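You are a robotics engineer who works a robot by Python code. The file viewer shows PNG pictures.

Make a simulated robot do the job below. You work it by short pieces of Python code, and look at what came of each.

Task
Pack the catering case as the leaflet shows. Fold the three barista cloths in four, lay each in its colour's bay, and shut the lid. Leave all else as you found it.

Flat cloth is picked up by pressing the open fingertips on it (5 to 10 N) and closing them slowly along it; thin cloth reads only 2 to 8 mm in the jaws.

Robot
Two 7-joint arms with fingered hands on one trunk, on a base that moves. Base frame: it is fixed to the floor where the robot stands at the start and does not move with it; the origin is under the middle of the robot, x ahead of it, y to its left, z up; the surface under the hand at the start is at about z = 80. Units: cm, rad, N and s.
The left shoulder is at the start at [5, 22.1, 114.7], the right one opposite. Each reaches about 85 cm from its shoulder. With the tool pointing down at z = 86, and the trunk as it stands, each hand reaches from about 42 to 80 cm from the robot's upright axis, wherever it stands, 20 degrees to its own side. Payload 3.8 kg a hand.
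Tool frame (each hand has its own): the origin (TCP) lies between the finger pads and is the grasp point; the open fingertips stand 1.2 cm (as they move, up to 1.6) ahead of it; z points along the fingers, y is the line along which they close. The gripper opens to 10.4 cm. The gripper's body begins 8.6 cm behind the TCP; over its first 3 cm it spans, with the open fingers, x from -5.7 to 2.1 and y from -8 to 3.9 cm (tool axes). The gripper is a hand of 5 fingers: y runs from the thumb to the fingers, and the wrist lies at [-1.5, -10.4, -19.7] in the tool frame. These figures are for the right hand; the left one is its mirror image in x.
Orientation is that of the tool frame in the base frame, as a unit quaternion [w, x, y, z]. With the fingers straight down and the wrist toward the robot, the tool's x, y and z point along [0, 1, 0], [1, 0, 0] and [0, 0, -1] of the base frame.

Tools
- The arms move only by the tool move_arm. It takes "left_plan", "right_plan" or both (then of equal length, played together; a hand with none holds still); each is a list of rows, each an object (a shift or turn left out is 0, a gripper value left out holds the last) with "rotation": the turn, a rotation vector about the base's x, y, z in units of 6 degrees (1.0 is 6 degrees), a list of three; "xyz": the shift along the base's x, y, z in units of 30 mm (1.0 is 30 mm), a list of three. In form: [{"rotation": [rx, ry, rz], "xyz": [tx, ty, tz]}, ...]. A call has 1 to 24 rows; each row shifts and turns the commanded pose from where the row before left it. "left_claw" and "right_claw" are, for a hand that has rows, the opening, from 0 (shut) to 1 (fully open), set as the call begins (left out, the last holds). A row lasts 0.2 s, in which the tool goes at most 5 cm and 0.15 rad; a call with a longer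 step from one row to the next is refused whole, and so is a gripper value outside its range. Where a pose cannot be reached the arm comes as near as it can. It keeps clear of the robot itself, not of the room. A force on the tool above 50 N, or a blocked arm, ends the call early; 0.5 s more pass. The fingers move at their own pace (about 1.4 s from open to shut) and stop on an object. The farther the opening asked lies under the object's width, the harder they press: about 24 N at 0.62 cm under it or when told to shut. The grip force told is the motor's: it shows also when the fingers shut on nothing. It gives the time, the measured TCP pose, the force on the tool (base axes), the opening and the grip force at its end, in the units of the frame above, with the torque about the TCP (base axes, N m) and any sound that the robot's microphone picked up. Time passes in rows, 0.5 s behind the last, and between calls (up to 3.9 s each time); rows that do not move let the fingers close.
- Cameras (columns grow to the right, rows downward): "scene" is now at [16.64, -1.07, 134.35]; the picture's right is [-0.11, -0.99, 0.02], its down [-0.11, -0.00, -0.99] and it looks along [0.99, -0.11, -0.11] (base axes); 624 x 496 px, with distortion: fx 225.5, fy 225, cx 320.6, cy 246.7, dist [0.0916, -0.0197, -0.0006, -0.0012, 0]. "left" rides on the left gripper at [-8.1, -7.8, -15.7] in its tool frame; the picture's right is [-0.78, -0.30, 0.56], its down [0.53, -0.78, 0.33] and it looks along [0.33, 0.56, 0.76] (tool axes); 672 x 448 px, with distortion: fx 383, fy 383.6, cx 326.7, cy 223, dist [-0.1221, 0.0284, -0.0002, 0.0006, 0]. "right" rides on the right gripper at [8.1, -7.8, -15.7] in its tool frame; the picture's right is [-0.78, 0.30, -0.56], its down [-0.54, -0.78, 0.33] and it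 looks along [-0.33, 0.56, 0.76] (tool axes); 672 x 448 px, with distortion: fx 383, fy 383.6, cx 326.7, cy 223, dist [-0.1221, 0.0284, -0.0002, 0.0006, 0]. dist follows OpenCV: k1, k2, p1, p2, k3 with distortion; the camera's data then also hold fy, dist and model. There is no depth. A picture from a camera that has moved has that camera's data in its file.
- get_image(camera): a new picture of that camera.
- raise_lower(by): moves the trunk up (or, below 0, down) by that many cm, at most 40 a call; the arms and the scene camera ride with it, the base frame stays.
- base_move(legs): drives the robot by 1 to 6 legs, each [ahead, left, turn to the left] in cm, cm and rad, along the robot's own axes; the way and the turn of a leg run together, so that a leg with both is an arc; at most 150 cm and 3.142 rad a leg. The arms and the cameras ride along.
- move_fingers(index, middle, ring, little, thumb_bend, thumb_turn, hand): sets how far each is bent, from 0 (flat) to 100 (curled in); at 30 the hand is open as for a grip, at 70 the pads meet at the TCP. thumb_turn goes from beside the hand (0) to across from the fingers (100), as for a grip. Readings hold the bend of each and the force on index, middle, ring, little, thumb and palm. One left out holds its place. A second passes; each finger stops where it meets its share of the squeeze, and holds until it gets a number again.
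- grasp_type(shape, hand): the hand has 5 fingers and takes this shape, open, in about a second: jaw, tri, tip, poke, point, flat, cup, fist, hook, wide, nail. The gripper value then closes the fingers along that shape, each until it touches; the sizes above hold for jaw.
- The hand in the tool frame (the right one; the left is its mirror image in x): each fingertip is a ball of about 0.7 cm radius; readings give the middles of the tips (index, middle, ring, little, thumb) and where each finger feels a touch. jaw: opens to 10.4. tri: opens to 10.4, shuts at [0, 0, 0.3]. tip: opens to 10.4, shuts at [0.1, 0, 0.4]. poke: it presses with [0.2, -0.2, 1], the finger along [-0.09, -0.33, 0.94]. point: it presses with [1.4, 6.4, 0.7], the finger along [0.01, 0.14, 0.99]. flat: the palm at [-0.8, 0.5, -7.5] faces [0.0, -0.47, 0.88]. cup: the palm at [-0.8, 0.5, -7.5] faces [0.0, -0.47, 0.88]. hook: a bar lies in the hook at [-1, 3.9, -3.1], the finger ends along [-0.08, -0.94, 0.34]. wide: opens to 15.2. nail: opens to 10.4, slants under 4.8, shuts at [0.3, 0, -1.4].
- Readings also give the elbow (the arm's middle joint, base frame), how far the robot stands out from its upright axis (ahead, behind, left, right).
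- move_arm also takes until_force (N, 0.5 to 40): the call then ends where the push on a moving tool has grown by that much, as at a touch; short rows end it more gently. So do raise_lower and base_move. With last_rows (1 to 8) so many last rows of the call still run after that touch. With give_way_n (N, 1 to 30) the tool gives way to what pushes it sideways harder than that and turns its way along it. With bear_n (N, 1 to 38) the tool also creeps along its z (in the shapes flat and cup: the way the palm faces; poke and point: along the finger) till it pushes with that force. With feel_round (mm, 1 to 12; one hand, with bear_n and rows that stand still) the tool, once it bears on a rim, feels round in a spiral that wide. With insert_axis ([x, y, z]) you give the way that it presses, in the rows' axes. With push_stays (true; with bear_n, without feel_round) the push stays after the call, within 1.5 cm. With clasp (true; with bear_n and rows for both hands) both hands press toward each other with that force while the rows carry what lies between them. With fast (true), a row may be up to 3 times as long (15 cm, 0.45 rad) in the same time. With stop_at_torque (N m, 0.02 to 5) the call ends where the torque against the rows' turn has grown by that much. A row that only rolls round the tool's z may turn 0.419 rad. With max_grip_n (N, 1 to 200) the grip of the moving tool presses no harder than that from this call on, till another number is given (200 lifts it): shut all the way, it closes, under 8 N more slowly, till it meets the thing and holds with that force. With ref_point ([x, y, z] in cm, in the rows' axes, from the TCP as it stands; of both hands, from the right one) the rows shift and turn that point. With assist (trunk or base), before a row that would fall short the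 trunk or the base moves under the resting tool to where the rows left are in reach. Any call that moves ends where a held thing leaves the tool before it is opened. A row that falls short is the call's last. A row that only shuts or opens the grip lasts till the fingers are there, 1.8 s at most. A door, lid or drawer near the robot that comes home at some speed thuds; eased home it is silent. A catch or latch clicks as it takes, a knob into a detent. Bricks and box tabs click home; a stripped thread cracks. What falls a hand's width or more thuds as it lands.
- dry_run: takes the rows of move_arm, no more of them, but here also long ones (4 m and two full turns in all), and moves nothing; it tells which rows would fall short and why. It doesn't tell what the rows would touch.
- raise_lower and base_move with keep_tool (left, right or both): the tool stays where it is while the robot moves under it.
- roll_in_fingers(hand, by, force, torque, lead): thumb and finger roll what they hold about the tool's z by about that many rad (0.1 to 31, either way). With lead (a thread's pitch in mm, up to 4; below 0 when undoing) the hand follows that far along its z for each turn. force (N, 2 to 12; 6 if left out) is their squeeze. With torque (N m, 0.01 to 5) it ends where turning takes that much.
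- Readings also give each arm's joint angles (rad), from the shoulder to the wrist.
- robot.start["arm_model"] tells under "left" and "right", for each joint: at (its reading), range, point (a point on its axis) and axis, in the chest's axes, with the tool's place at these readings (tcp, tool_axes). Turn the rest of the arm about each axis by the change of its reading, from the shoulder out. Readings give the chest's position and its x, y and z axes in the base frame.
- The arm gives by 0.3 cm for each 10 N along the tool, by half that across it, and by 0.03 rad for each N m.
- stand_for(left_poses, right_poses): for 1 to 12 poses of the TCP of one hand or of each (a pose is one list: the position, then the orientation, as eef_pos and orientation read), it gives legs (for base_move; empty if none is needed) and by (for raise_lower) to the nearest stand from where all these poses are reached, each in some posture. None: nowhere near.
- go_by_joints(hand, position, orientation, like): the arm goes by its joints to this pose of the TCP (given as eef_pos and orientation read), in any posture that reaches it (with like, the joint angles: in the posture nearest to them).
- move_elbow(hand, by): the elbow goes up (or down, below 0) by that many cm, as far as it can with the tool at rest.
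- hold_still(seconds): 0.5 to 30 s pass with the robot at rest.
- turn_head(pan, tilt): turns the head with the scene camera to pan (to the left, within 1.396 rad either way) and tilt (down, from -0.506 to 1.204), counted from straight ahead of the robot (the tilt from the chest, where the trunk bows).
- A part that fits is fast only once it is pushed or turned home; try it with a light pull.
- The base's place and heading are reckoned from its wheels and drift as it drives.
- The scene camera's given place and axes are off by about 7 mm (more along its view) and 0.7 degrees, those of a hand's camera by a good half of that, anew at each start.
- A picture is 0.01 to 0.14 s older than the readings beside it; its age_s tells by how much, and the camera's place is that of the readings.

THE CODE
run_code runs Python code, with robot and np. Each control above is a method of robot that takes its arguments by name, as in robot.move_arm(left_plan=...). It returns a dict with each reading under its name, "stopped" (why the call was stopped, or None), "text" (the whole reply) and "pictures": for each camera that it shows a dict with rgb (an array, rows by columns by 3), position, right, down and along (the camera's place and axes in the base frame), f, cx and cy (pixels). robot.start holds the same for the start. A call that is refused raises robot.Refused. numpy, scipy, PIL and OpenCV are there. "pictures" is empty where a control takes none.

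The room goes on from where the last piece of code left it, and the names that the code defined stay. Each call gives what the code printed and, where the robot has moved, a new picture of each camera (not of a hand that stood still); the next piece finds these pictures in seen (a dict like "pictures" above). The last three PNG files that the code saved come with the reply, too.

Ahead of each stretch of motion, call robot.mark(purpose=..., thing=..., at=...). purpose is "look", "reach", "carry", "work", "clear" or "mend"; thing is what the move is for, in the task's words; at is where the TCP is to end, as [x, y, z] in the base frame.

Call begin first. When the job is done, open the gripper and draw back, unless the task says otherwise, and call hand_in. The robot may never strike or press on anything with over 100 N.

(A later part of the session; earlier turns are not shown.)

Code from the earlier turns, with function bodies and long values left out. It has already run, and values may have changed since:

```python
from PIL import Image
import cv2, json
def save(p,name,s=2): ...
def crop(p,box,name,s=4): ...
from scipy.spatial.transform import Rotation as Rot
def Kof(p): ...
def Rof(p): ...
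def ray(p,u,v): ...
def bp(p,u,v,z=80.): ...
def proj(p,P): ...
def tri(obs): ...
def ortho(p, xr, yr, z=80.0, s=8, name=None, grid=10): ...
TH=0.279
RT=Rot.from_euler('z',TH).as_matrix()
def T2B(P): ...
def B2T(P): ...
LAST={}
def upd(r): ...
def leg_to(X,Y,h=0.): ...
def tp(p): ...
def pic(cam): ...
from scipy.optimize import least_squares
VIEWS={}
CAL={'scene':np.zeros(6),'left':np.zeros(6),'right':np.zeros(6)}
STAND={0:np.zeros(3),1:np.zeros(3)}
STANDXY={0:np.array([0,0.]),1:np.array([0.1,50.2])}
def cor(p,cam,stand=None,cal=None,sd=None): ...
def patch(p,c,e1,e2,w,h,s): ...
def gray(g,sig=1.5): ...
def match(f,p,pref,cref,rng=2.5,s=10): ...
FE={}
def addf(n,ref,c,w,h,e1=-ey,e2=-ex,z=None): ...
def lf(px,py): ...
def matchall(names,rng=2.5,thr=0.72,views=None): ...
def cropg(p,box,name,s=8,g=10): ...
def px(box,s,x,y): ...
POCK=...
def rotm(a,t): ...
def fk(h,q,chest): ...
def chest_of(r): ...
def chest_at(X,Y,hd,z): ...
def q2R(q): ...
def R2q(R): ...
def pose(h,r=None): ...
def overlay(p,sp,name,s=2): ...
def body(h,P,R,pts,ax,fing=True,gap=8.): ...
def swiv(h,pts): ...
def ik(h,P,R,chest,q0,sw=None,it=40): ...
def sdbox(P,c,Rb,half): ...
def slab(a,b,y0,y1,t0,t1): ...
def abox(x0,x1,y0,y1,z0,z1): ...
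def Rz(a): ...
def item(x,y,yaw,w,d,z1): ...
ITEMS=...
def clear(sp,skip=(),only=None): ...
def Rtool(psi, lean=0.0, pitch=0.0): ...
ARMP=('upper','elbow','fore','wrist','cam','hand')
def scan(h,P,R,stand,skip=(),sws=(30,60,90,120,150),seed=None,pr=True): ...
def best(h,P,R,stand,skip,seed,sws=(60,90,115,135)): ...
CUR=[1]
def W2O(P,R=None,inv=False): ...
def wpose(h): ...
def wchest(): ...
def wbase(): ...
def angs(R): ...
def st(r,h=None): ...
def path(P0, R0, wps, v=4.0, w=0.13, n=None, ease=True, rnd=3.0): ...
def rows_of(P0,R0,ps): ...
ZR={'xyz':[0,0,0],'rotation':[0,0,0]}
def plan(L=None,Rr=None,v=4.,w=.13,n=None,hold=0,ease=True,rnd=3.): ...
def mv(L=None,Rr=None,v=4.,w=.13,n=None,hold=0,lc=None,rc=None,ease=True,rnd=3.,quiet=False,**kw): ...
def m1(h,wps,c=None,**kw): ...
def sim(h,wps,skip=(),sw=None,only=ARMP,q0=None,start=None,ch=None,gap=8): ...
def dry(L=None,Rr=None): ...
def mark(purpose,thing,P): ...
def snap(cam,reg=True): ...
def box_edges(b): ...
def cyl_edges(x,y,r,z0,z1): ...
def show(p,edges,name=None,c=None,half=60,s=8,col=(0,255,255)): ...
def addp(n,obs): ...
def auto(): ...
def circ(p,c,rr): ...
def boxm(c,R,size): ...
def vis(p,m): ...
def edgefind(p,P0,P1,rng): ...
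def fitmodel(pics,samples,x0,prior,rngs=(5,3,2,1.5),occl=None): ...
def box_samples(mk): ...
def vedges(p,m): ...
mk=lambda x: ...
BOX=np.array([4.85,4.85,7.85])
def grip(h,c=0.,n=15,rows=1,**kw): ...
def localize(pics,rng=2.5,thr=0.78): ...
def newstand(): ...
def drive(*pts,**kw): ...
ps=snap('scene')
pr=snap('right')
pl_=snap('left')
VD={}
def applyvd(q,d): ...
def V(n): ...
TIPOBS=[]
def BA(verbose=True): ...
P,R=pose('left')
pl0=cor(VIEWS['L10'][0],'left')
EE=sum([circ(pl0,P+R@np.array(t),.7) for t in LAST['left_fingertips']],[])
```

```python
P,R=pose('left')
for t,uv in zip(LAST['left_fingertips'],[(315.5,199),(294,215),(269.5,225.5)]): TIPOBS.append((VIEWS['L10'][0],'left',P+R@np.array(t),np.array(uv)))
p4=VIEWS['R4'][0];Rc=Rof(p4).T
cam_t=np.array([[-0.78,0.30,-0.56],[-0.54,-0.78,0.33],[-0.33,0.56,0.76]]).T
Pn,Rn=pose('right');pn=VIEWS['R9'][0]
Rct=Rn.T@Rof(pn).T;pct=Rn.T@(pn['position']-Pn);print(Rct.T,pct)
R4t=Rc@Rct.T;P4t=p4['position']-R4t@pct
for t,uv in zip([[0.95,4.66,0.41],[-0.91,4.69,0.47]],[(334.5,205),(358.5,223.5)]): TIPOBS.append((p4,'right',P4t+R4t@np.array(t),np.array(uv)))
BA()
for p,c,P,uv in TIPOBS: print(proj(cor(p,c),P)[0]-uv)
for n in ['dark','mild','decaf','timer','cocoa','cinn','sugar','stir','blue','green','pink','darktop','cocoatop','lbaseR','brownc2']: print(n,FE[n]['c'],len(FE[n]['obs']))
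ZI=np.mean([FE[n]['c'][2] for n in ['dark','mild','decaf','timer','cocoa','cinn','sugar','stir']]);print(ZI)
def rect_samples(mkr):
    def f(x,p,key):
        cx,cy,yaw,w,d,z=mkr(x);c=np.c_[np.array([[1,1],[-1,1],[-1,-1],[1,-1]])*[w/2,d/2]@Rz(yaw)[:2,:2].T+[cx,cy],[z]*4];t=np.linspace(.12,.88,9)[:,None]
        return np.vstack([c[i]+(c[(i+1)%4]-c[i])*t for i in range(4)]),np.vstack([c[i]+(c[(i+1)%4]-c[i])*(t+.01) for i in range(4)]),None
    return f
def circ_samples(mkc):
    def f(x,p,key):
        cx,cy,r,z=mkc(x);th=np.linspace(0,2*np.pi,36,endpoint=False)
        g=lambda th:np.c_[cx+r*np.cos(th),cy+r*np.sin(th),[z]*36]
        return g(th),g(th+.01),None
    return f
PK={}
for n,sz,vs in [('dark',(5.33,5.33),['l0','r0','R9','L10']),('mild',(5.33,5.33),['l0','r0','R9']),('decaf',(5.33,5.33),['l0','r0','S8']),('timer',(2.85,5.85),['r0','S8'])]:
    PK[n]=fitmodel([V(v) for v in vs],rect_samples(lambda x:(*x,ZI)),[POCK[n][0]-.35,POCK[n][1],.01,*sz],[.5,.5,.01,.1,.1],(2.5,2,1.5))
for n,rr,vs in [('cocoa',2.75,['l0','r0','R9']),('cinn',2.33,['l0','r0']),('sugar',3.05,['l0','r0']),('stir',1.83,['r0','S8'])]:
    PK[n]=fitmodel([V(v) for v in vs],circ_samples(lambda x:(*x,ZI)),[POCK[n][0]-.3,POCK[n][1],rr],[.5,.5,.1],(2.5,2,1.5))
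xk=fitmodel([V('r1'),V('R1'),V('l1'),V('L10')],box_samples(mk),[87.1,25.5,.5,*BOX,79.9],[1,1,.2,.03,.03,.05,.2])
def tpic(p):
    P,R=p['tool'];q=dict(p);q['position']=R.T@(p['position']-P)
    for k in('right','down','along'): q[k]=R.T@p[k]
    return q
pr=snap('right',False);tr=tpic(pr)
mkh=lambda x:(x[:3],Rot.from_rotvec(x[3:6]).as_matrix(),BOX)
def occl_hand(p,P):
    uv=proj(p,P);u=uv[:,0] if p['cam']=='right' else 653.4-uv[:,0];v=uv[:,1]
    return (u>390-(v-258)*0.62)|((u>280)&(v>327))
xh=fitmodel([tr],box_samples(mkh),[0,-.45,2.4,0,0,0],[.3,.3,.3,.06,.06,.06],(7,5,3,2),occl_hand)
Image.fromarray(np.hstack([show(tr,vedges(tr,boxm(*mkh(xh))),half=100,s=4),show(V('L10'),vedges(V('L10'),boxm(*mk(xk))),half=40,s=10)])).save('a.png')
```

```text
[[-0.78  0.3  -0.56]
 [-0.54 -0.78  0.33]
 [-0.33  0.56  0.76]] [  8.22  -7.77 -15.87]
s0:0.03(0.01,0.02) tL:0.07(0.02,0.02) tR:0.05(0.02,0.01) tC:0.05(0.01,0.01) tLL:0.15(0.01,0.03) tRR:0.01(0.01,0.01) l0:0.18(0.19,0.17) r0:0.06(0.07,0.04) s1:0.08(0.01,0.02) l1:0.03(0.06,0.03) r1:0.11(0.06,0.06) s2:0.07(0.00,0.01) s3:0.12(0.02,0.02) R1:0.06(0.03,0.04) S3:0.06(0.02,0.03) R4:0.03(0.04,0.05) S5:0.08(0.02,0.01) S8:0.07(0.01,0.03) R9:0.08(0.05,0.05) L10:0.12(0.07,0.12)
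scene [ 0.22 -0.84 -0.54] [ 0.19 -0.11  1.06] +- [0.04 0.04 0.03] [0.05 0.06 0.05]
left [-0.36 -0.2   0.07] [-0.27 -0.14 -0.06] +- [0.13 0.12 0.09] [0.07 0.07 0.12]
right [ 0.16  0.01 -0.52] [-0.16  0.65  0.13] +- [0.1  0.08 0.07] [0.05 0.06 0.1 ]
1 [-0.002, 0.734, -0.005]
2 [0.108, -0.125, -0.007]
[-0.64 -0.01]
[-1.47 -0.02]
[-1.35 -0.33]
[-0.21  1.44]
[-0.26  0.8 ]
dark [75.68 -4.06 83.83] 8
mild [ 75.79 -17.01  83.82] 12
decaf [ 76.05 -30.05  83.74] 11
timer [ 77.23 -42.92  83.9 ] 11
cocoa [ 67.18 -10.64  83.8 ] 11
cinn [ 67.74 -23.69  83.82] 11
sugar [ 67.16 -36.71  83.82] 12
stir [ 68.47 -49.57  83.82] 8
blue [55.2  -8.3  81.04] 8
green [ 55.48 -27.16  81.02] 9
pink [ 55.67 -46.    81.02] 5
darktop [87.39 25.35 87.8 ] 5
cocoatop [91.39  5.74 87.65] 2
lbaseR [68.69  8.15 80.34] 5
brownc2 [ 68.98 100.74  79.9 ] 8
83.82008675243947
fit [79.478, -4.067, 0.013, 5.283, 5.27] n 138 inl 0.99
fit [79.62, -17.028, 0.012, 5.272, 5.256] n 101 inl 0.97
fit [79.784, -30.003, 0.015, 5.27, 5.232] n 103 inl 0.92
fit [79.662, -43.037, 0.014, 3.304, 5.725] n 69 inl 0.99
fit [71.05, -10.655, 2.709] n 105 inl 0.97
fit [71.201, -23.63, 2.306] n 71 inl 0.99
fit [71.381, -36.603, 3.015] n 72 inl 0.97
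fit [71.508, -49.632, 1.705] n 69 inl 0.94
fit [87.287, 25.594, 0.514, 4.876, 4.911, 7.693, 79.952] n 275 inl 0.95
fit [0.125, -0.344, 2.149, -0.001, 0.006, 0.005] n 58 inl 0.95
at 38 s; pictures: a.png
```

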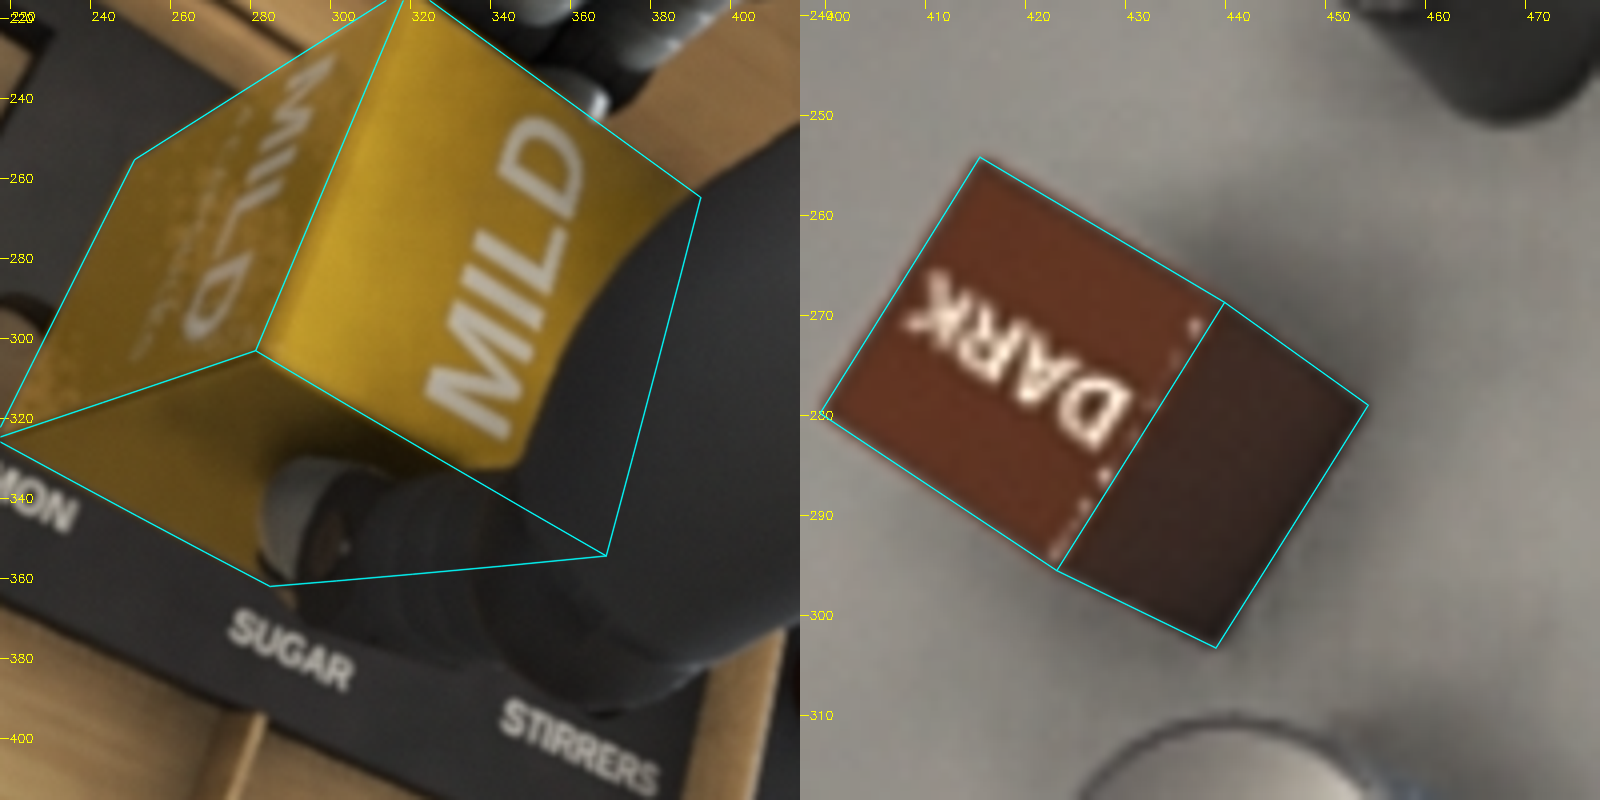

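```python
PK['timer']=np.array([79.9,-43.0,.013,2.8,5.75])
ITEMS['dark']=item(87.29,25.6,.514,4.9,4.9,87.7);ITEMS.pop('mild')
def tcp_for(R,off,C): return np.array(C,float)-R@np.array(off)
offR=np.array([.05,-.3,2.33+BOX[2]/2]) # bottom centre in the tool frame
Rg=Rtool(0.7);Pg=tcp_for(Rg,offR,(*PK['mild'][:2],ZI+1.3))
wp=[(Pg+[-1,0,6],Rg),(Pg,Rg)];sim('right',wp,only=None,gap=4.5)
m1('right',wp)
def pnp(p,rng=1.0,thr=.8,names=None):
    v=p['name'];matchall(names or [n for n in auto() if len(FE[n]['obs'])>=3],rng,thr,[v])
    P=np.array([f['c'] for f in FE.values() if v in f['obs']]);uv=np.array([f['obs'][v] for f in FE.values() if v in f['obs']])
    if not len(P): print('pnp: none');return p
    base=cor(*VIEWS[v]);res=lambda d:np.r_[(proj(applyvd(base,d),P)-uv).ravel()/.5,d/np.array([.003]*3+[.2]*3)]
    d=least_squares(res,np.zeros(6),loss='cauchy',f_scale=2,x_scale=[.003]*3+[.2]*3).x;VD[v]=d
    print('pnp',v,[n for n,f in FE.items() if v in f['obs']],np.degrees(d[:3]),d[3:],'max',np.abs(res(d)[:-6]).max().round(1)*.5)
    q=applyvd(base,d);q.update(name=v,cam=p['cam'],tool=p.get('tool'));return q
def pocket_edges(n,z=None):
    x=PK[n];z=ZI if z is None else z
    return box_edges((*x,z,z))[:4] if len(x)==5 else cyl_edges(*x,z,z)[:32]
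pr=snap('right');tr=tpic(pr)
xh=fitmodel([tr],box_samples(mkh),[.05,-.3,2.33,0,0,0],[.3,.3,.05,.06,.06,.06],(5,3,2),occl_hand)
pr2=pnp(pr)
def held_world(p,p2,c,Rb):
    # pose (tool frame) -> world, through the camera as placed by the features
    t=tpic(p);Rc=Rof(p2).T@Rof(t);return p2['position']+Rc@(c-t['position']),Rc@Rb
c,Rb=held_world(pr,pr2,*mkh(xh)[:2]);print('bottom',c+Rb[:,2]*BOX[2]/2,angs(Rb),'pocket',PK['mild'])
show(pr2,pocket_edges('mild')+pocket_edges('dark')+pocket_edges('cocoa')+vedges(pr2,boxm(c,Rb,BOX)),'a.png',c=np.r_[PK['mild'][:2]+[0,3],ZI],half=130,s=4);
```

```text
sim right worst (4.2, 'fing', 'lidB', array([ 79.9, -17.1,  91.4])) err 0.0 q [ 1.3   0.66 -1.49  1.39 -2.3   0.95 -2.22] sw 85
t 40.7 stopped: None | base [17.41 -0.17 -0.  ] chest [ 16.1  -0.1 124.9]
  right [ 79.93 -16.8   91.51] [ 0.4  0.1 -0.1] F [ 0.5 -0.  -0.9] gap 4.24 grip 15.3 ff [6.5, 8.2, 0.1, 0.0, 14.5, 0.0] 
     q [ 1.29  0.66 -1.48  1.39 -2.31  0.97 -2.22] sw 85 clr (6.5, 'hand', 'lidback')
  > right joints allow a turn about the tool's z of: [1.571, -0.349]
fit [-0.111, -0.461, 2.291, 0.005, 0.007, -0.001] n 58 inl 0.86
pnp R12 ['mild'] [ 0.02 -0.04  0.02] [ 0.16  0.08 -0.  ] max 0.05
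bottom [ 79.62 -16.8   85.29] [ 0.5 -0.4 -0.4] pocket [ 79.62 -17.03   0.01   5.27   5.26]
at 41 s; pictures: scene, right, a.png
```

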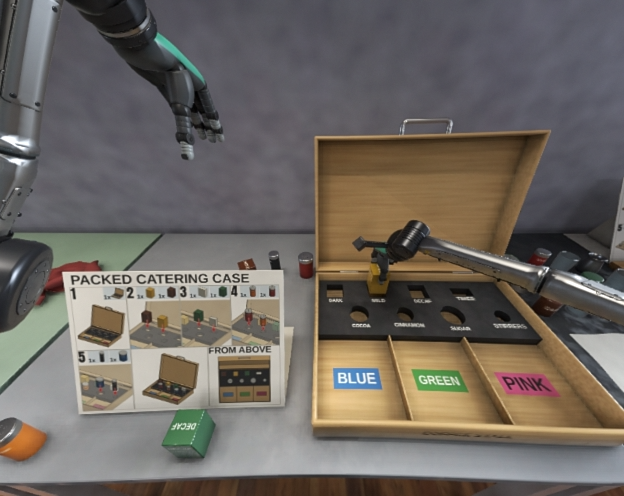

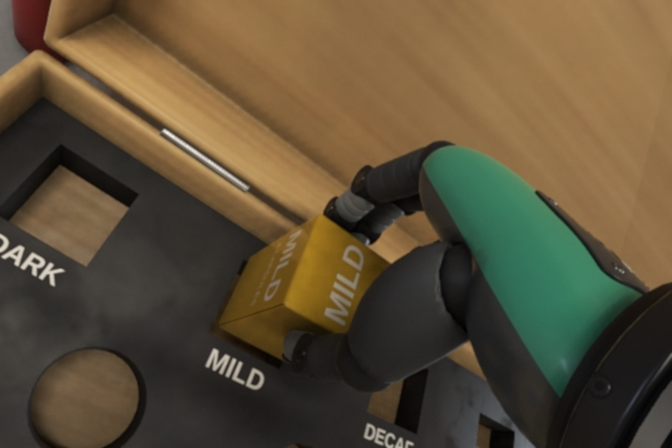

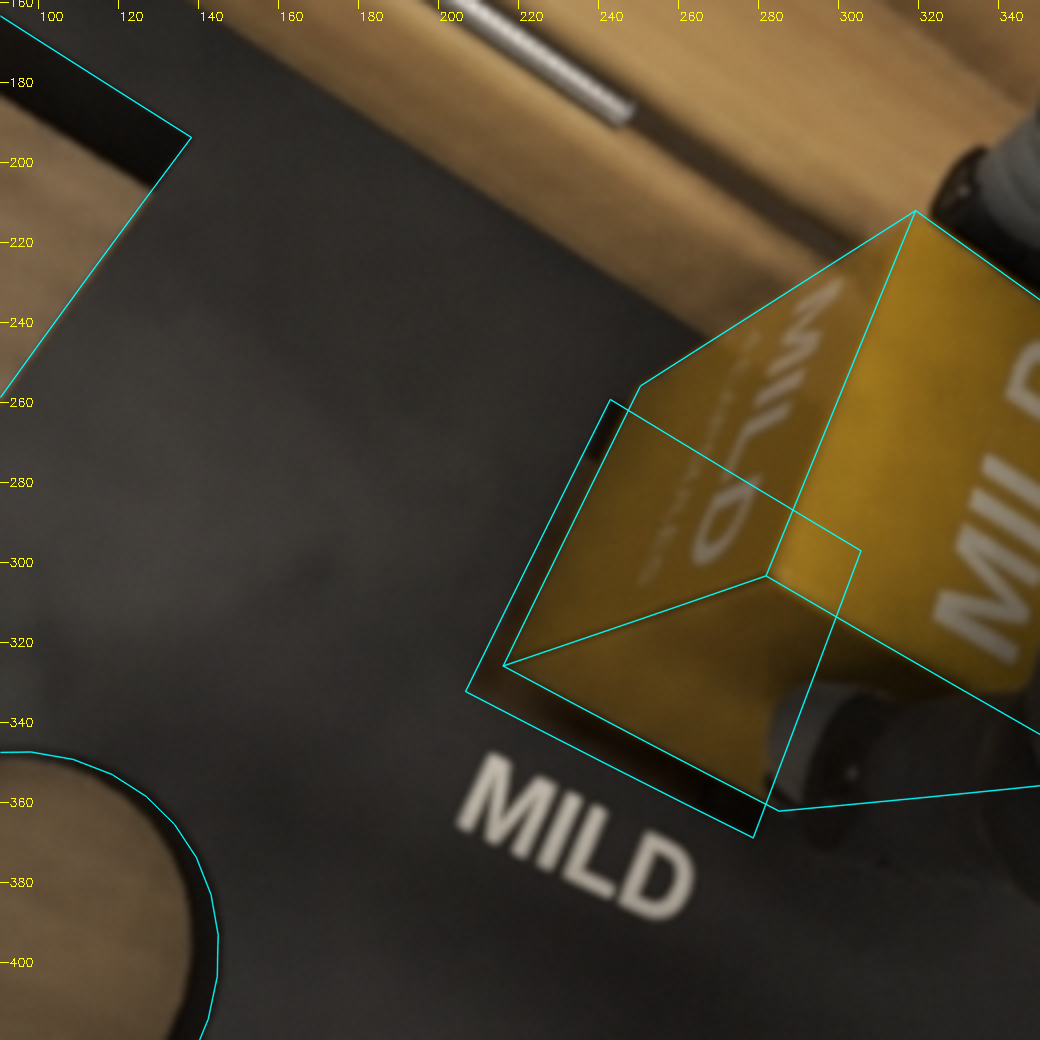

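```python
def rel(h,d,R=None):
    P,R0=wpose(h);return (P+np.array(d,float),R0 if R is None else R)
r=m1('right',[rel('right',(0,-.22,-.8)),rel('right',(0,-.22,-4.7))],v=.6,until_force=5,ease=False,rnd=0)
```

```text
t 43.5 stopped: stopped in row 8 (right hand): the force on the tool changed by as much as was asked; the commanded pose now lies on the row's line, as far along as the tool got | base [17.41 -0.17 -0.  ] chest [ 16.1  -0.1 124.9]
  right [ 80.12 -17.18  87.15] [0.5 0.1 0.1] F [-0.1  0.2  1.2] gap 4.24 grip 14.8 ff [6.9, 8.5, 0.0, 0.0, 15.2, 0.1] 
     q [ 1.23  0.62 -1.5   1.31 -2.36  0.88 -2.21] sw 85 clr (4.2, 'hand', 'lidB')
  > right joints allow a turn about the tool's z of: [1.396, -0.349]
  > stopped in row 8 (right hand): the force on the tool changed by as much as was asked; the commanded pose now lies on the row's line, as far along as the tool got
at 43 s; pictures: scene, right
```

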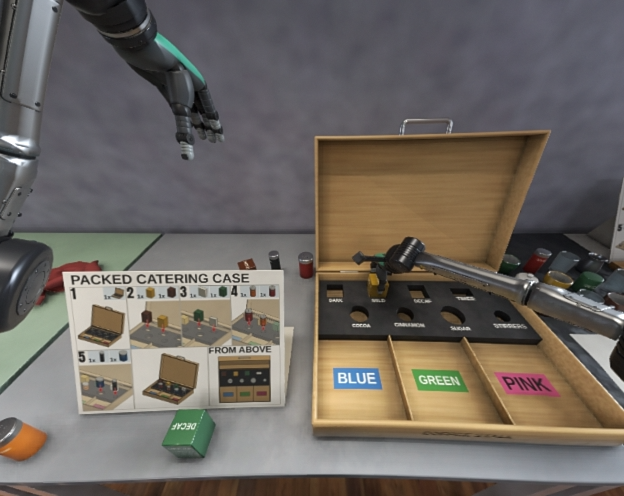

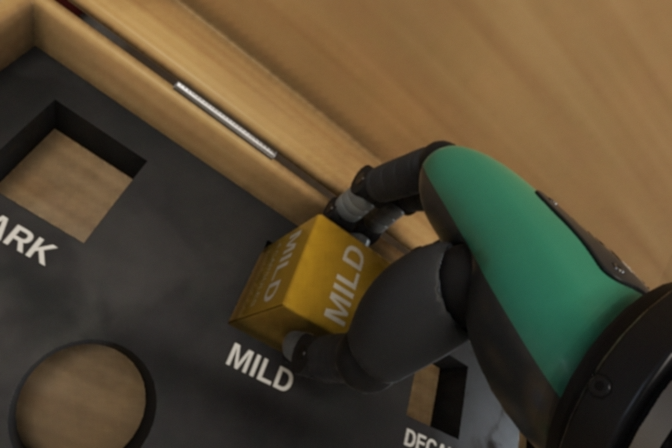

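```python
mark('clear','mild box',(62,-20,106))
r=robot.move_arm(right_plan=[ZR],right_claw=0.6);st(r,'right')
r=m1('right',[rel('right',(-.3,0,5)),((62,-20,106),Rtool(0))])
ITEMS['mild']=item(79.62,-17.03,0,4.9,4.9,88.8)
ITEMS['timer']=item(74.2,36.9,0,5.4,2.4,86.6);ITEMS['sugar']=item(78.1,26.3,0,5.6,5.6,87);ITEMS['cocoa']=item(91.4,5.7,0,5,5,87.6);ITEMS['stir']=item(90.8,16.9,0,3.3,3.3,89.2)
Rd=Rtool(29.5);Pd=np.array([87.29,25.6,86.1])+Rd[:,1]*0.15
for stand in [(17.4,0,0,125),(21,0,0,125),(21,0,0,128),(22,0,0,130)]:
    print(stand);scan('left',Pd,Rd,stand,('dark',),(90,110,125))
```

```text
t 45.2 stopped: None | base [17.39 -0.17 -0.  ] chest [ 15.9   0.  125. ]
  right [ 79.69 -17.25  87.29] [0.5 0.  0.2] F [-8.5  1.3  4.2] gap 6.14 grip 0.1 ff [1.3, 8.7, 0.0, 0.1, 0.0, 0.0] 
     q [ 1.23  0.63 -1.5   1.32 -2.37  0.89 -2.2 ] sw 85 clr (4.6, 'hand', 'lidB')
  > right joints allow a turn about the tool's z of: [1.396, -0.349]
t 47.5 stopped: None | base [17.41 -0.17 -0.  ] chest [ 16.2  -0.2 124.9]
  right [ 62.4  -19.99 105.84] [ 0.5 -0.   0. ] F [ 0.1 -0.7 -0.7] gap 6.44 grip 0.2 ff [0.0, 0.0, 0.0, 0.0, 0.0, 0.1] 
     q [ 1.43  1.2  -1.34  2.26 -2.15  1.34 -2.05] sw 85 clr (25.2, 'cam', 'leaflet')
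  > right joints allow a turn about the tool's z of: [5.411, -0.698]
(17.4, 0, 0, 125)
   (90, np.True_, (1.2, 'fore', 'leaflet'), array([ 1.32,  0.37, -1.57,  0.71,  0.84, -0.92,  1.17]), 0.68, 90)
   (110, np.True_, (2.5, 'fore', 'leaflet'), array([ 1.46,  0.35, -1.94,  0.72,  1.12, -0.82,  1.25]), 0.62, 110)
   (125, np.True_, (3.5, 'fore', 'leaflet'), array([ 1.55,  0.3 , -2.22,  0.72,  1.34, -0.74,  1.29]), 0.35, 125)
(21, 0, 0, 125)
   (90, np.True_, (1.4, 'fore', 'leaflet'), array([ 1.3 ,  0.55, -1.57,  1.04,  0.75, -1.01,  1.32]), 0.95, 90)
   (110, np.True_, (3.5, 'fore', 'leaflet'), array([ 1.51,  0.51, -1.98,  1.04,  0.98, -0.89,  1.45]), 0.59, 110)
   (125, np.True_, (4.7, 'fore', 'leaflet'), array([ 1.64,  0.44, -2.26,  1.04,  1.16, -0.78,  1.53]), 0.31, 125)
(21, 0, 0, 128)
   (90, np.True_, (2.0, 'fore', 'leaflet'), array([ 1.23,  0.47, -1.57,  0.9 ,  0.74, -0.94,  1.3 ]), 0.86, 90)
   (110, np.True_, (3.7, 'fore', 'leaflet'), array([ 1.41,  0.44, -1.96,  0.9 ,  0.98, -0.83,  1.42]), 0.61, 110)
   (125, np.True_, (4.7, 'fore', 'leaflet'), array([ 1.52,  0.38, -2.24,  0.9 ,  1.17, -0.73,  1.49]), 0.33, 125)
(22, 0, 0, 130)
   (90, np.True_, (2.4, 'fore', 'leaflet'), array([ 1.18,  0.46, -1.57,  0.88,  0.71, -0.91,  1.32]), 0.84, 90)
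   (110, np.True_, (4.0, 'fore', 'leaflet'), array([ 1.35,  0.43, -1.96,  0.88,  0.95, -0.8 ,  1.45]), 0.61, 110)
   (125, np.True_, (5.0, 'fore', 'leaflet'), array([ 1.46,  0.37, -2.24,  0.88,  1.14, -0.71,  1.52]), 0.33, 125)
at 47 s; pictures: scene, right
```

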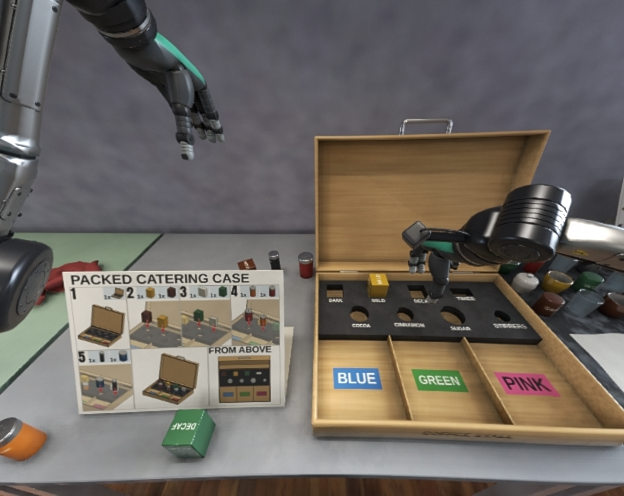

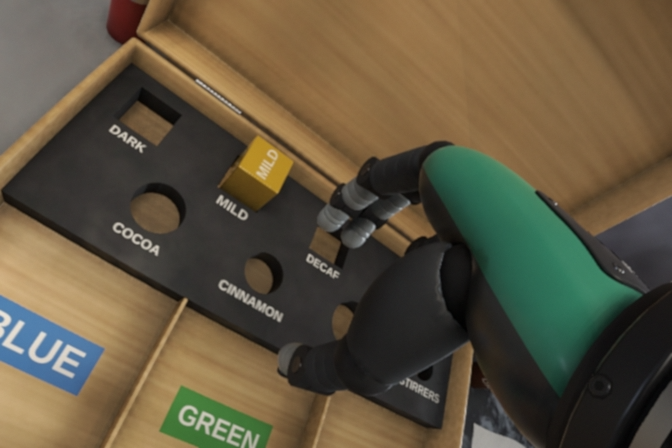

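```python
def gbj_plan(h,P,R,sw,seed=None,skip=()):
    q0=np.array(LAST[h+'_joint angles']);ch=wchest()
    q,ep,er=ik(h,np.array(P,float),R,ch,q0 if seed is None else seed,np.radians(sw),80)
    cl=[clear(body(h,*fk(h,q0+(q-q0)*t,ch)),skip) for t in np.linspace(0,1,15)]
    print('gbj',h,'q',q,'err',round(ep,2),round(er,3),'clr',min(cl),'mid',fk(h,(q0+q)/2,ch)[0]);return q
def gbj(h,P,R,q):
    Po,Ro=W2O(P,R);r=robot.go_by_joints(hand=h,position=[float(a) for a in T2B(Po)],orientation=R2q(RT@Ro),like=[float(a) for a in q]);return st(r,h)
mark('reach','dark box',Pd)
P1=Pd+[-.5,0,11]
q=gbj_plan('left',P1,Rd,122)
st(robot.grasp_type(shape='tri',hand='left'),'left')
gbj('left',P1,Rd,q)
sim('left',[(Pd,Rd)],('dark',),only=None,sw=122,gap=7.5)
pl_=snap('left');pl2=pnp(pl_)
xk2=fitmodel([pl_],box_samples(mk),[87.29,25.6,.514,*BOX,79.9],[1,1,.2,.01,.01,.01,.05])
show(pl_,vedges(pl_,boxm(*mk(xk2))),'a.png',half=100,s=4);
```

```text
gbj left q [ 1.78  0.45 -2.2   0.99  1.36 -0.9   1.28] err 0.0 0.0 clr (8.3, 'fing', 'dark') mid [ 80.32  10.79 110.53]
t 48.4 stopped: None | base [17.41 -0.17 -0.  ] chest [ 16.2  -0.2 124.9]
  left [ 72.45  20.2  128.79] [-0.3 -0.  -0.2] F [ 0.8 -0.2  0.2] gap 10.18 grip 0.1 ff [0.0, 0.1, 0.0, 0.1, 0.1, 0.0] 
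     q [ 1.42  0.48 -0.48  1.57  0.75 -2.01  0.48] sw 38 clr (17.6, 'elbow', 'leaflet')
t 51.4 stopped: None | base [17.4  -0.17 -0.  ] chest [ 16.2  -0.2 124.8]
  left [86.85 25.67 96.98] [29.3  0.2 -0.4] F [ 0.6  0.2 -0.9] gap 10.18 grip 0.0 ff [0.0, 0.1, 0.1, 0.0, 0.0, 0.0] 
     q [ 1.74  0.47 -2.1   0.99  1.3  -0.94  1.26] sw 117 clr (11.1, 'wrist', 'leaflet')
sim left worst (1.6, 'thumb', 'sugar', array([87.4, 25.7, 86.1])) err 0.0 q [ 1.51  0.31 -2.16  0.7   1.3  -0.76  1.27] sw 122
pnp L13 ['darktop'] [-0.02  0.06  0.02] [-0.24 -0.03 -0.04] max 0.1
fit [87.528, 25.475, 0.527, 4.849, 4.85, 7.854, 80.209] n 80 inl 0.93
at 51 s; pictures: scene, left, a.png
```

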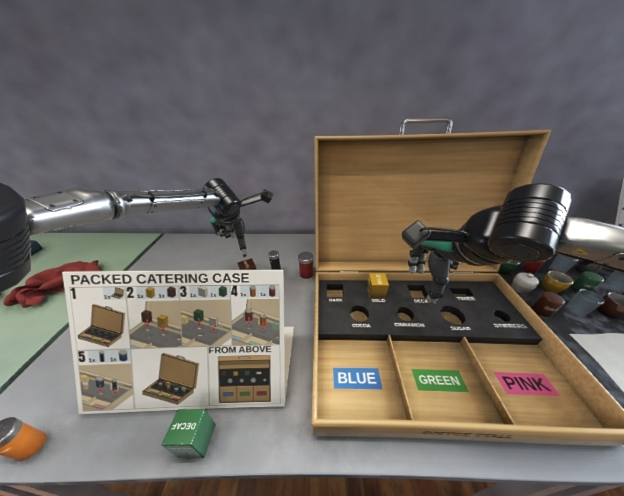

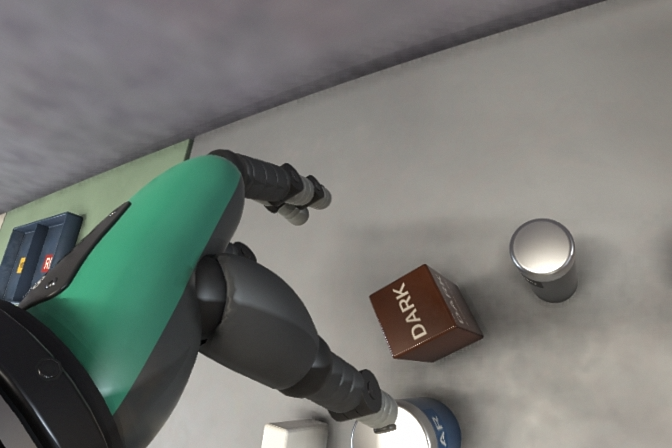

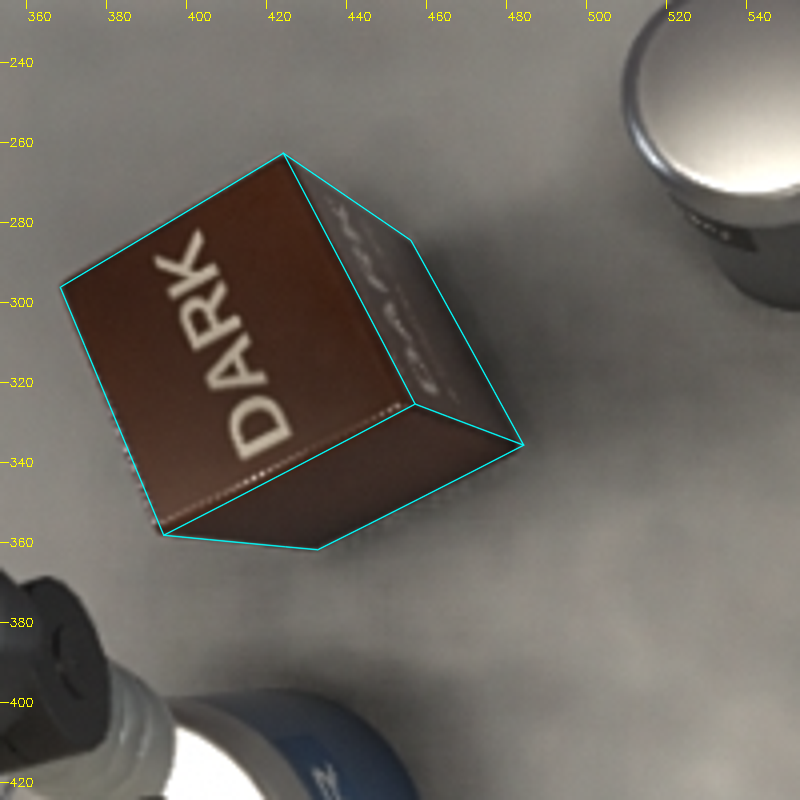

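```python
Rd=Rtool(30);Pd=np.array([87.47,25.5,86.2])+Rd[:,1]*0.3
r=m1('left',[(Pd+[0,0,4],Rd),(Pd,Rd)],c=0.72,v=2.)
r=grip('left')
ITEMS.pop('dark')
Rg=Rtool(0.7);Pg=tcp_for(Rg,[0,-.3,6.3],(*PK['dark'][:2],ZI+1.3))
wp=[(Pd+[0,0,12],Rd),((79,8,101),Rtool(12)),(Pg+[-.5,0,6],Rg),(Pg,Rg)]
sim('left',wp+[(Pg-[0,0,4.2],Rg)],sw=117,only=ARMP,gap=4.5);
```

```text
t 53.4 stopped: None | base [17.41 -0.17 -0.  ] chest [ 16.2  -0.2 124.8]
  left [87.78 25.42 86.36] [29.9 -0.2  0.4] F [ 0.   0.4 -0.1] gap 7.38 grip 0.0 ff [0.0, 0.1, 0.0, 0.1, 0.0, 0.0] 
     q [ 1.47  0.31 -2.07  0.67  1.23 -0.79  1.25] sw 117 clr (1.5, 'hand', 'dark')
  > left joints allow a turn about the tool's z of: [0.524, -0.175]
t 55.1 stopped: None | base [17.41 -0.17 -0.  ] chest [ 16.3  -0.2 124.8]
  left [87.82 25.45 86.31] [29.9 -0.2  0.4] F [-0.2  0.1  0.5] gap 4.5 grip 15.1 ff [3.8, 5.0, 0.0, 0.0, 8.8, 0.1] 
     q [ 1.47  0.31 -2.07  0.66  1.24 -0.78  1.25] sw 117 clr (1.5, 'hand', 'dark')
  > left joints allow a turn about the tool's z of: [0.524, -0.175]
  tips [[-0.9, 2.87, 0.36], [0.89, 2.94, 0.45], [2.57, -0.69, -5.67], [3.52, -0.75, -6.43], [0.04, -3.08, 0.37]]
sim left worst (3.3, 'hand', 'lidL', array([79.8, -4.1, 87.2])) err 0.0 q [ 1.57 -0.   -2.13  0.97  1.13 -0.81  1.38] sw 117
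at 55 s; pictures: scene, left
```

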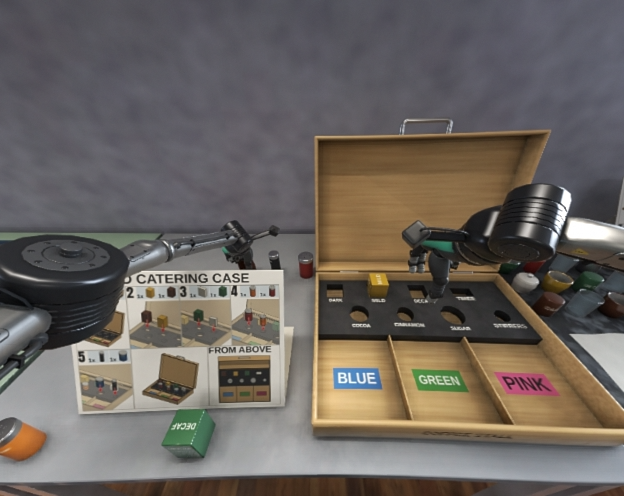

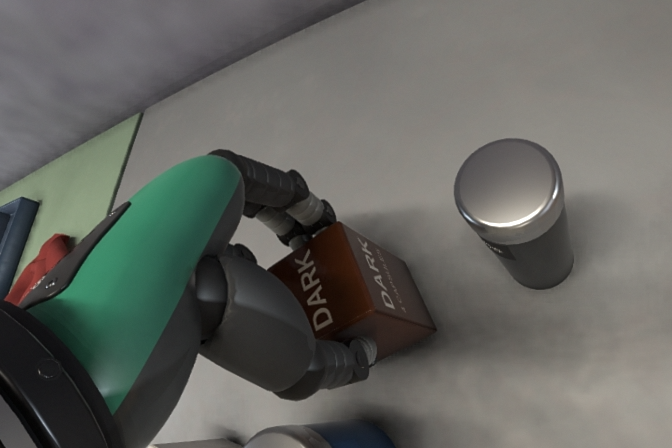

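```python
pl_=snap('left',False);tl=tpic(pl_)
xk3=fitmodel([pl_],box_samples(mk),[87.7,25.55,.52,*BOX,80.1],[1,1,.2,.01,.01,.01,.05],(7,5,3,2),occl_hand)
P,R=pl_['tool'];cL=R.T@(mk(xk3)[0]-P);print(cL)
offL=np.r_[cL[0]*.5,-.1,6.3]
Pg=tcp_for(Rg,offL,(*PK['dark'][:2],ZI+1.3))
wp=[(Pd+[0,0,12],Rd),((79,8,101),Rtool(12)),(Pg+[-.5,0,6],Rg),(Pg,Rg)]
mark('carry','dark box',Pg-[0,0,4.2])
mv(L=wp,Rr=[((56,-25,106),Rtool(10))])
def insp(h,n,x0,size=BOX,occ=occl_hand,fig='a.png',pri=[.3,.3,.05,.06,.06,.06]):
    p=snap(h);t=tpic(p);mk_=lambda x:(x[:3],Rot.from_rotvec(x[3:6]).as_matrix(),size)
    x=fitmodel([t],box_samples(mk_),x0,pri,(6,4,3,2),occ)
    p2=pnp(p);c,Rb=held_world(p,p2,*mk_(x)[:2]);B=c+Rb[:,2]*size[2]/2
    print('bottom',B,angs(Rb),'pocket',PK[n],'shift',PK[n][:2]-B[:2])
    show(p2,sum([pocket_edges(k) for k in PK],[])+vedges(p2,boxm(c,Rb,size)),fig,c=np.r_[PK[n][:2],ZI+2],half=130,s=4);return p2,B,Rb
p2,B,Rb=insp('left','dark',[offL[0],-.1,2.35,0,0,0])
```

```text
fit [87.862, 25.81, 0.538, 4.859, 4.85, 7.849, 80.143] n 54 inl 0.83
[0.29 0.2  2.25]
t 58.6 stopped: None | base [17.41 -0.17 -0.  ] chest [ 16.2  -0.2 124.9]
  left [79.57 -4.09 91.36] [ 1.2 -0.1 -0.2] F [-0.4  0.  -0.2] gap 4.34 grip 14.8 ff [6.7, 7.9, 0.0, 0.1, 14.5, 0.1] 
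     q [ 1.63  0.04 -2.05  1.06  1.13 -0.9   1.35] sw 114 clr (4.2, 'hand', 'lidL')
  right [ 55.98 -24.95 106.03] [ 9.4 -0.2 -0.4] F [ 0.3 -0.5  0.4] gap 6.44 grip 0.0 ff [0.1, 0.0, 0.0, 0.0, 0.0, 0.0] 
     q [ 1.41  1.58 -1.31  2.45 -1.98  1.12 -2.34] sw 90 clr (25.4, 'hand', 'cF')
  > left joints allow a turn about the tool's z of: [1.222, -0.698]
  > right joints allow a turn about the tool's z of: [5.585, -0.349]
fit [0.056, 0.05, 2.087, 0.052, -0.011, -0.016] n 52 inl 0.81
pnp L15 ['dark'] [-0.04  0.05  0.01] [-0.2  -0.11 -0.06] max 0.05
bottom [79.17 -4.19 85.28] [ 2.1  0.6 -3.3] pocket [79.48 -4.07  0.01  5.28  5.27] shift [0.31 0.13]
at 59 s; pictures: scene, right, left, a.png
```

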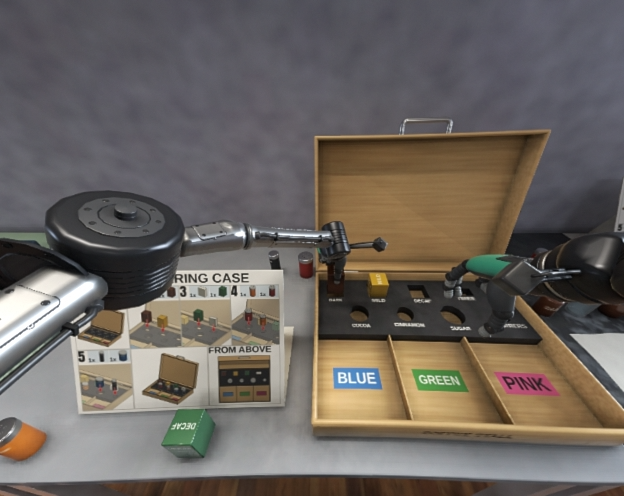

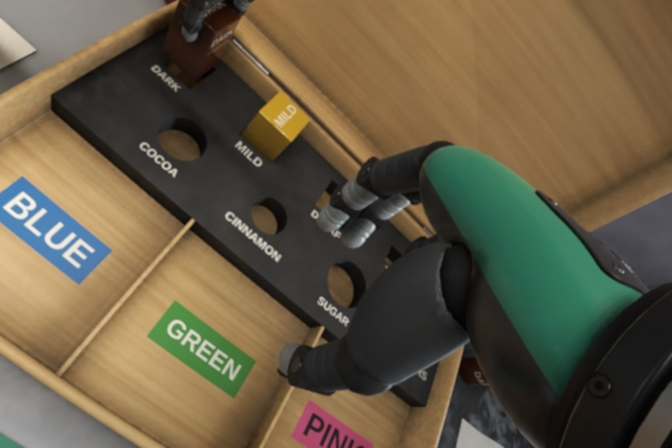

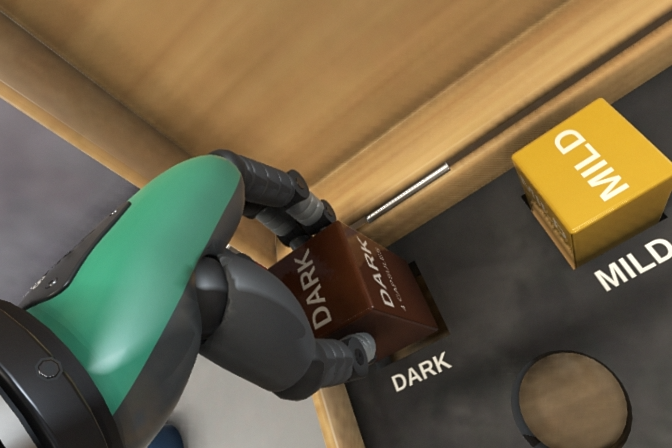

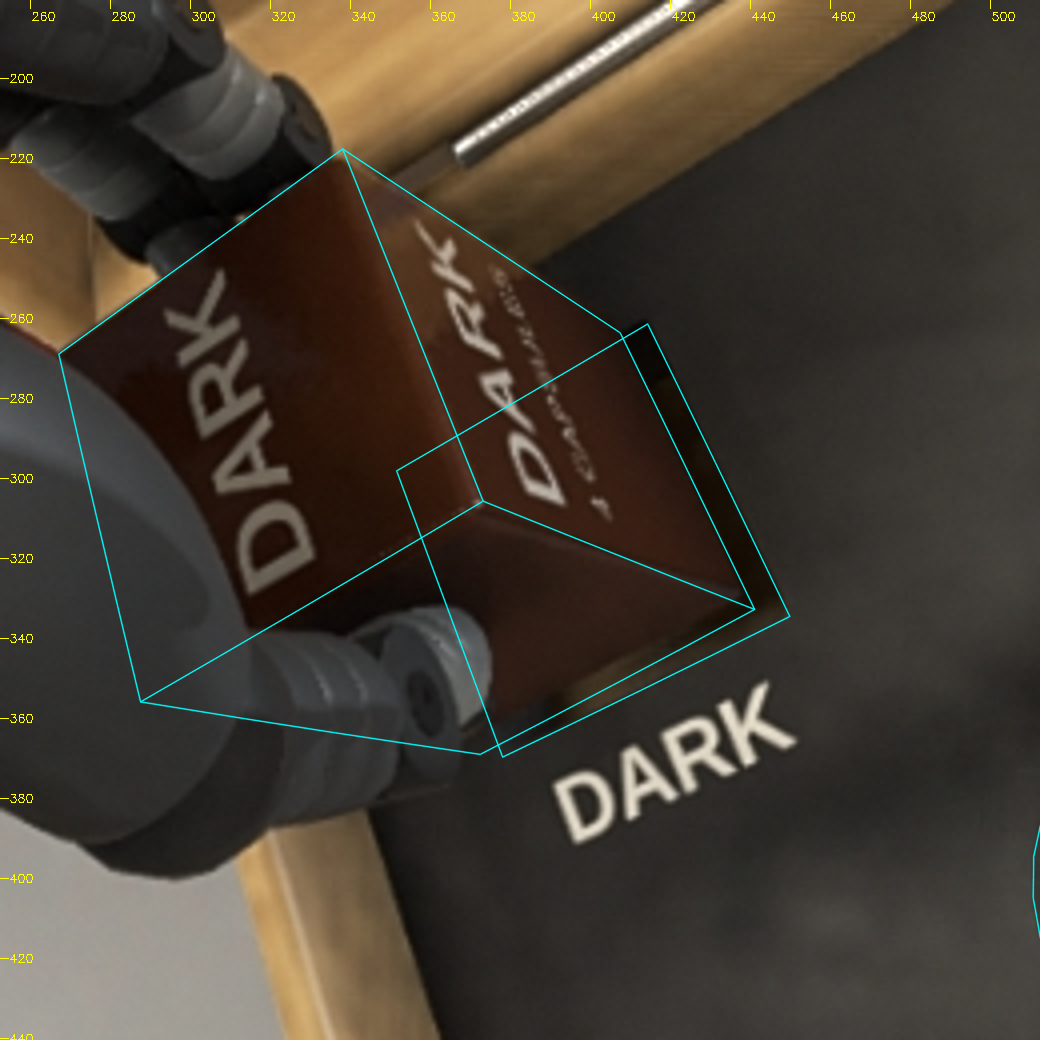

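```python
bx=(int(round(proj(p2,np.r_[PK['dark'][:2],ZI+2])[0][0]))-130,int(round(proj(p2,np.r_[PK['dark'][:2],ZI+2])[0][1]))-130)
obs=[((1,1,1),(343,151)),((1,-1,1),(58,352)),((-1,1,1),(482,505)),((-1,1,-1),(740,598)),((1,1,-1),(610,330))]
cropg(p2,(bx[0]+60,bx[1]+20,bx[0]+220,bx[1]+200),'a.png',6)
im=np.array(Image.open('a.png')).astype(float);Image.fromarray((255*(im/255)**.5).astype(np.uint8)).save('a.png');print(bx)
```

```text
(253, 181)
at 59 s; pictures: a.png
```

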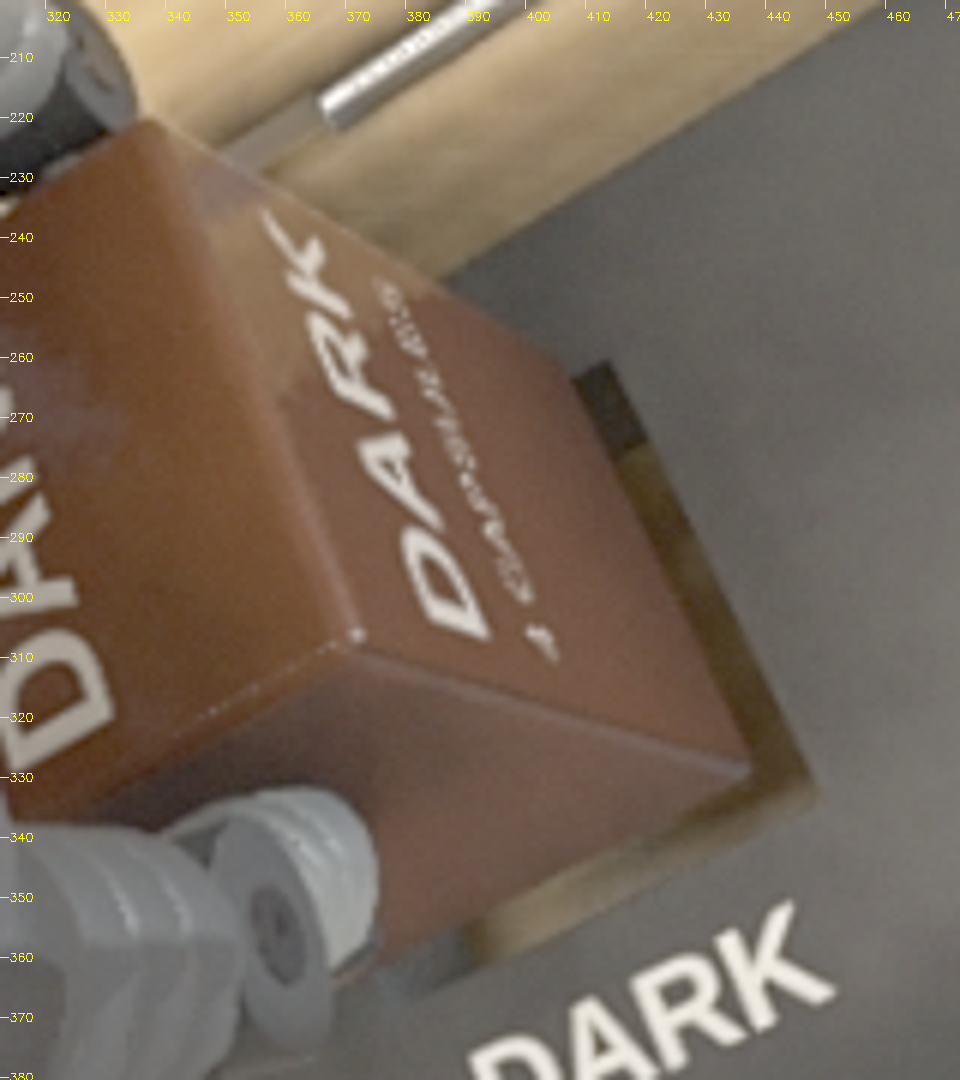

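```python
b1=bp(p2,437.8,329.3,85.2);b2=bp(p2,405.8,259.7,85.2);b3=bp(p2,376,361,85.2);print(b1,b2,b3)
yaw=(np.arctan2(b2[1]-b1[1],b2[0]-b1[0])+np.arctan2(-(b3[0]-b1[0]),b3[1]-b1[1]))/2;C=b1+Rz(yaw)@[2.425,2.425,0];d=PK['dark'][:2]-C[:2];print(np.degrees(yaw),C,d)
assert np.abs(d).max()<.4
P,R=wpose('left');Rn=Rz(np.clip(.013-yaw,-.02,.02))@R
r=m1('left',[rel('left',(*d,-.8),Rn),rel('left',(*d,-4.7),Rn)],v=.6,until_force=5,ease=False,rnd=0)
```

```text
[77.15 -6.55 85.2 ] [81.95 -6.55 85.2 ] [77.05 -2.17 85.2 ]
0.691311164371875 [79.54 -4.1  85.2 ] [-0.07  0.03]
t 60.1 stopped: stopped in row 4 (left hand): the force on the tool changed by as much as was asked; the commanded pose now lies on the row's line, as far along as the tool got | base [17.41 -0.17 -0.  ] chest [ 16.2  -0.1 124.8]
  left [79.52 -3.91 90.12] [ 1.1 -0.  -0.3] F [ 0.3  0.8 -0.3] gap 4.32 grip 15.3 ff [6.7, 7.7, 0.0, 0.0, 14.3, 0.0] 
     q [ 1.6   0.04 -2.05  1.05  1.11 -0.89  1.36] sw 113 clr (3.9, 'hand', 'lidL')
  > left joints allow a turn about the tool's z of: [0.698, -0.698]
  > stopped in row 4 (left hand): the force on the tool changed by as much as was asked; the commanded pose now lies on the row's line, as far along as the tool got
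at 60 s; pictures: scene, left
```

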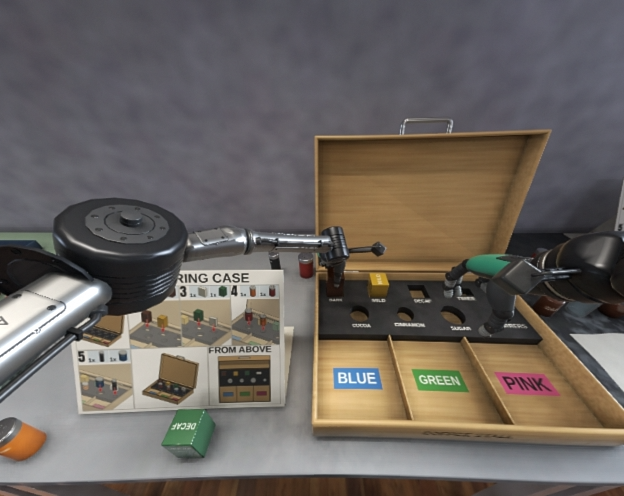

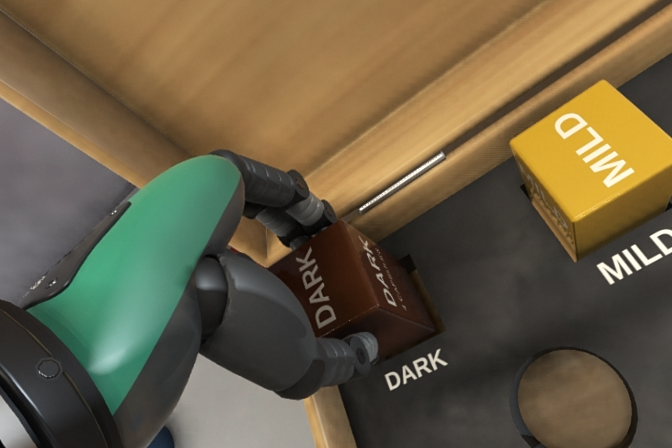

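```python
def bright(name,g=.5):
    im=np.array(Image.open(name)).astype(float);Image.fromarray((255*(im/255)**g).astype(np.uint8)).save(name)
p=snap('left');p2=pnp(p)
def orth2(p,n,z,name,w=5,s=90):
    c=PK[n][:2];im=ortho(p,(c[0]-w,c[0]+w),(c[1]-w,c[1]+w),z,s,None,1);im=(255*(im/255)**.55).astype(np.uint8)
    for a,b in pocket_edges(n): cv2.line(im,(int((c[1]+w-a[1])*s),int((c[0]+w-a[0])*s)),(int((c[1]+w-b[1])*s),int((c[0]+w-b[0])*s)),(0,255,255),1)
    if name: Image.fromarray(im).save(name)
    return im
orth2(p2,'dark',ZI,'a.png');
```

```text
pnp L16 ['dark'] [-0.03  0.06  0.02] [-0.27 -0.1  -0.07] max 0.05
at 60 s; pictures: a.png
```

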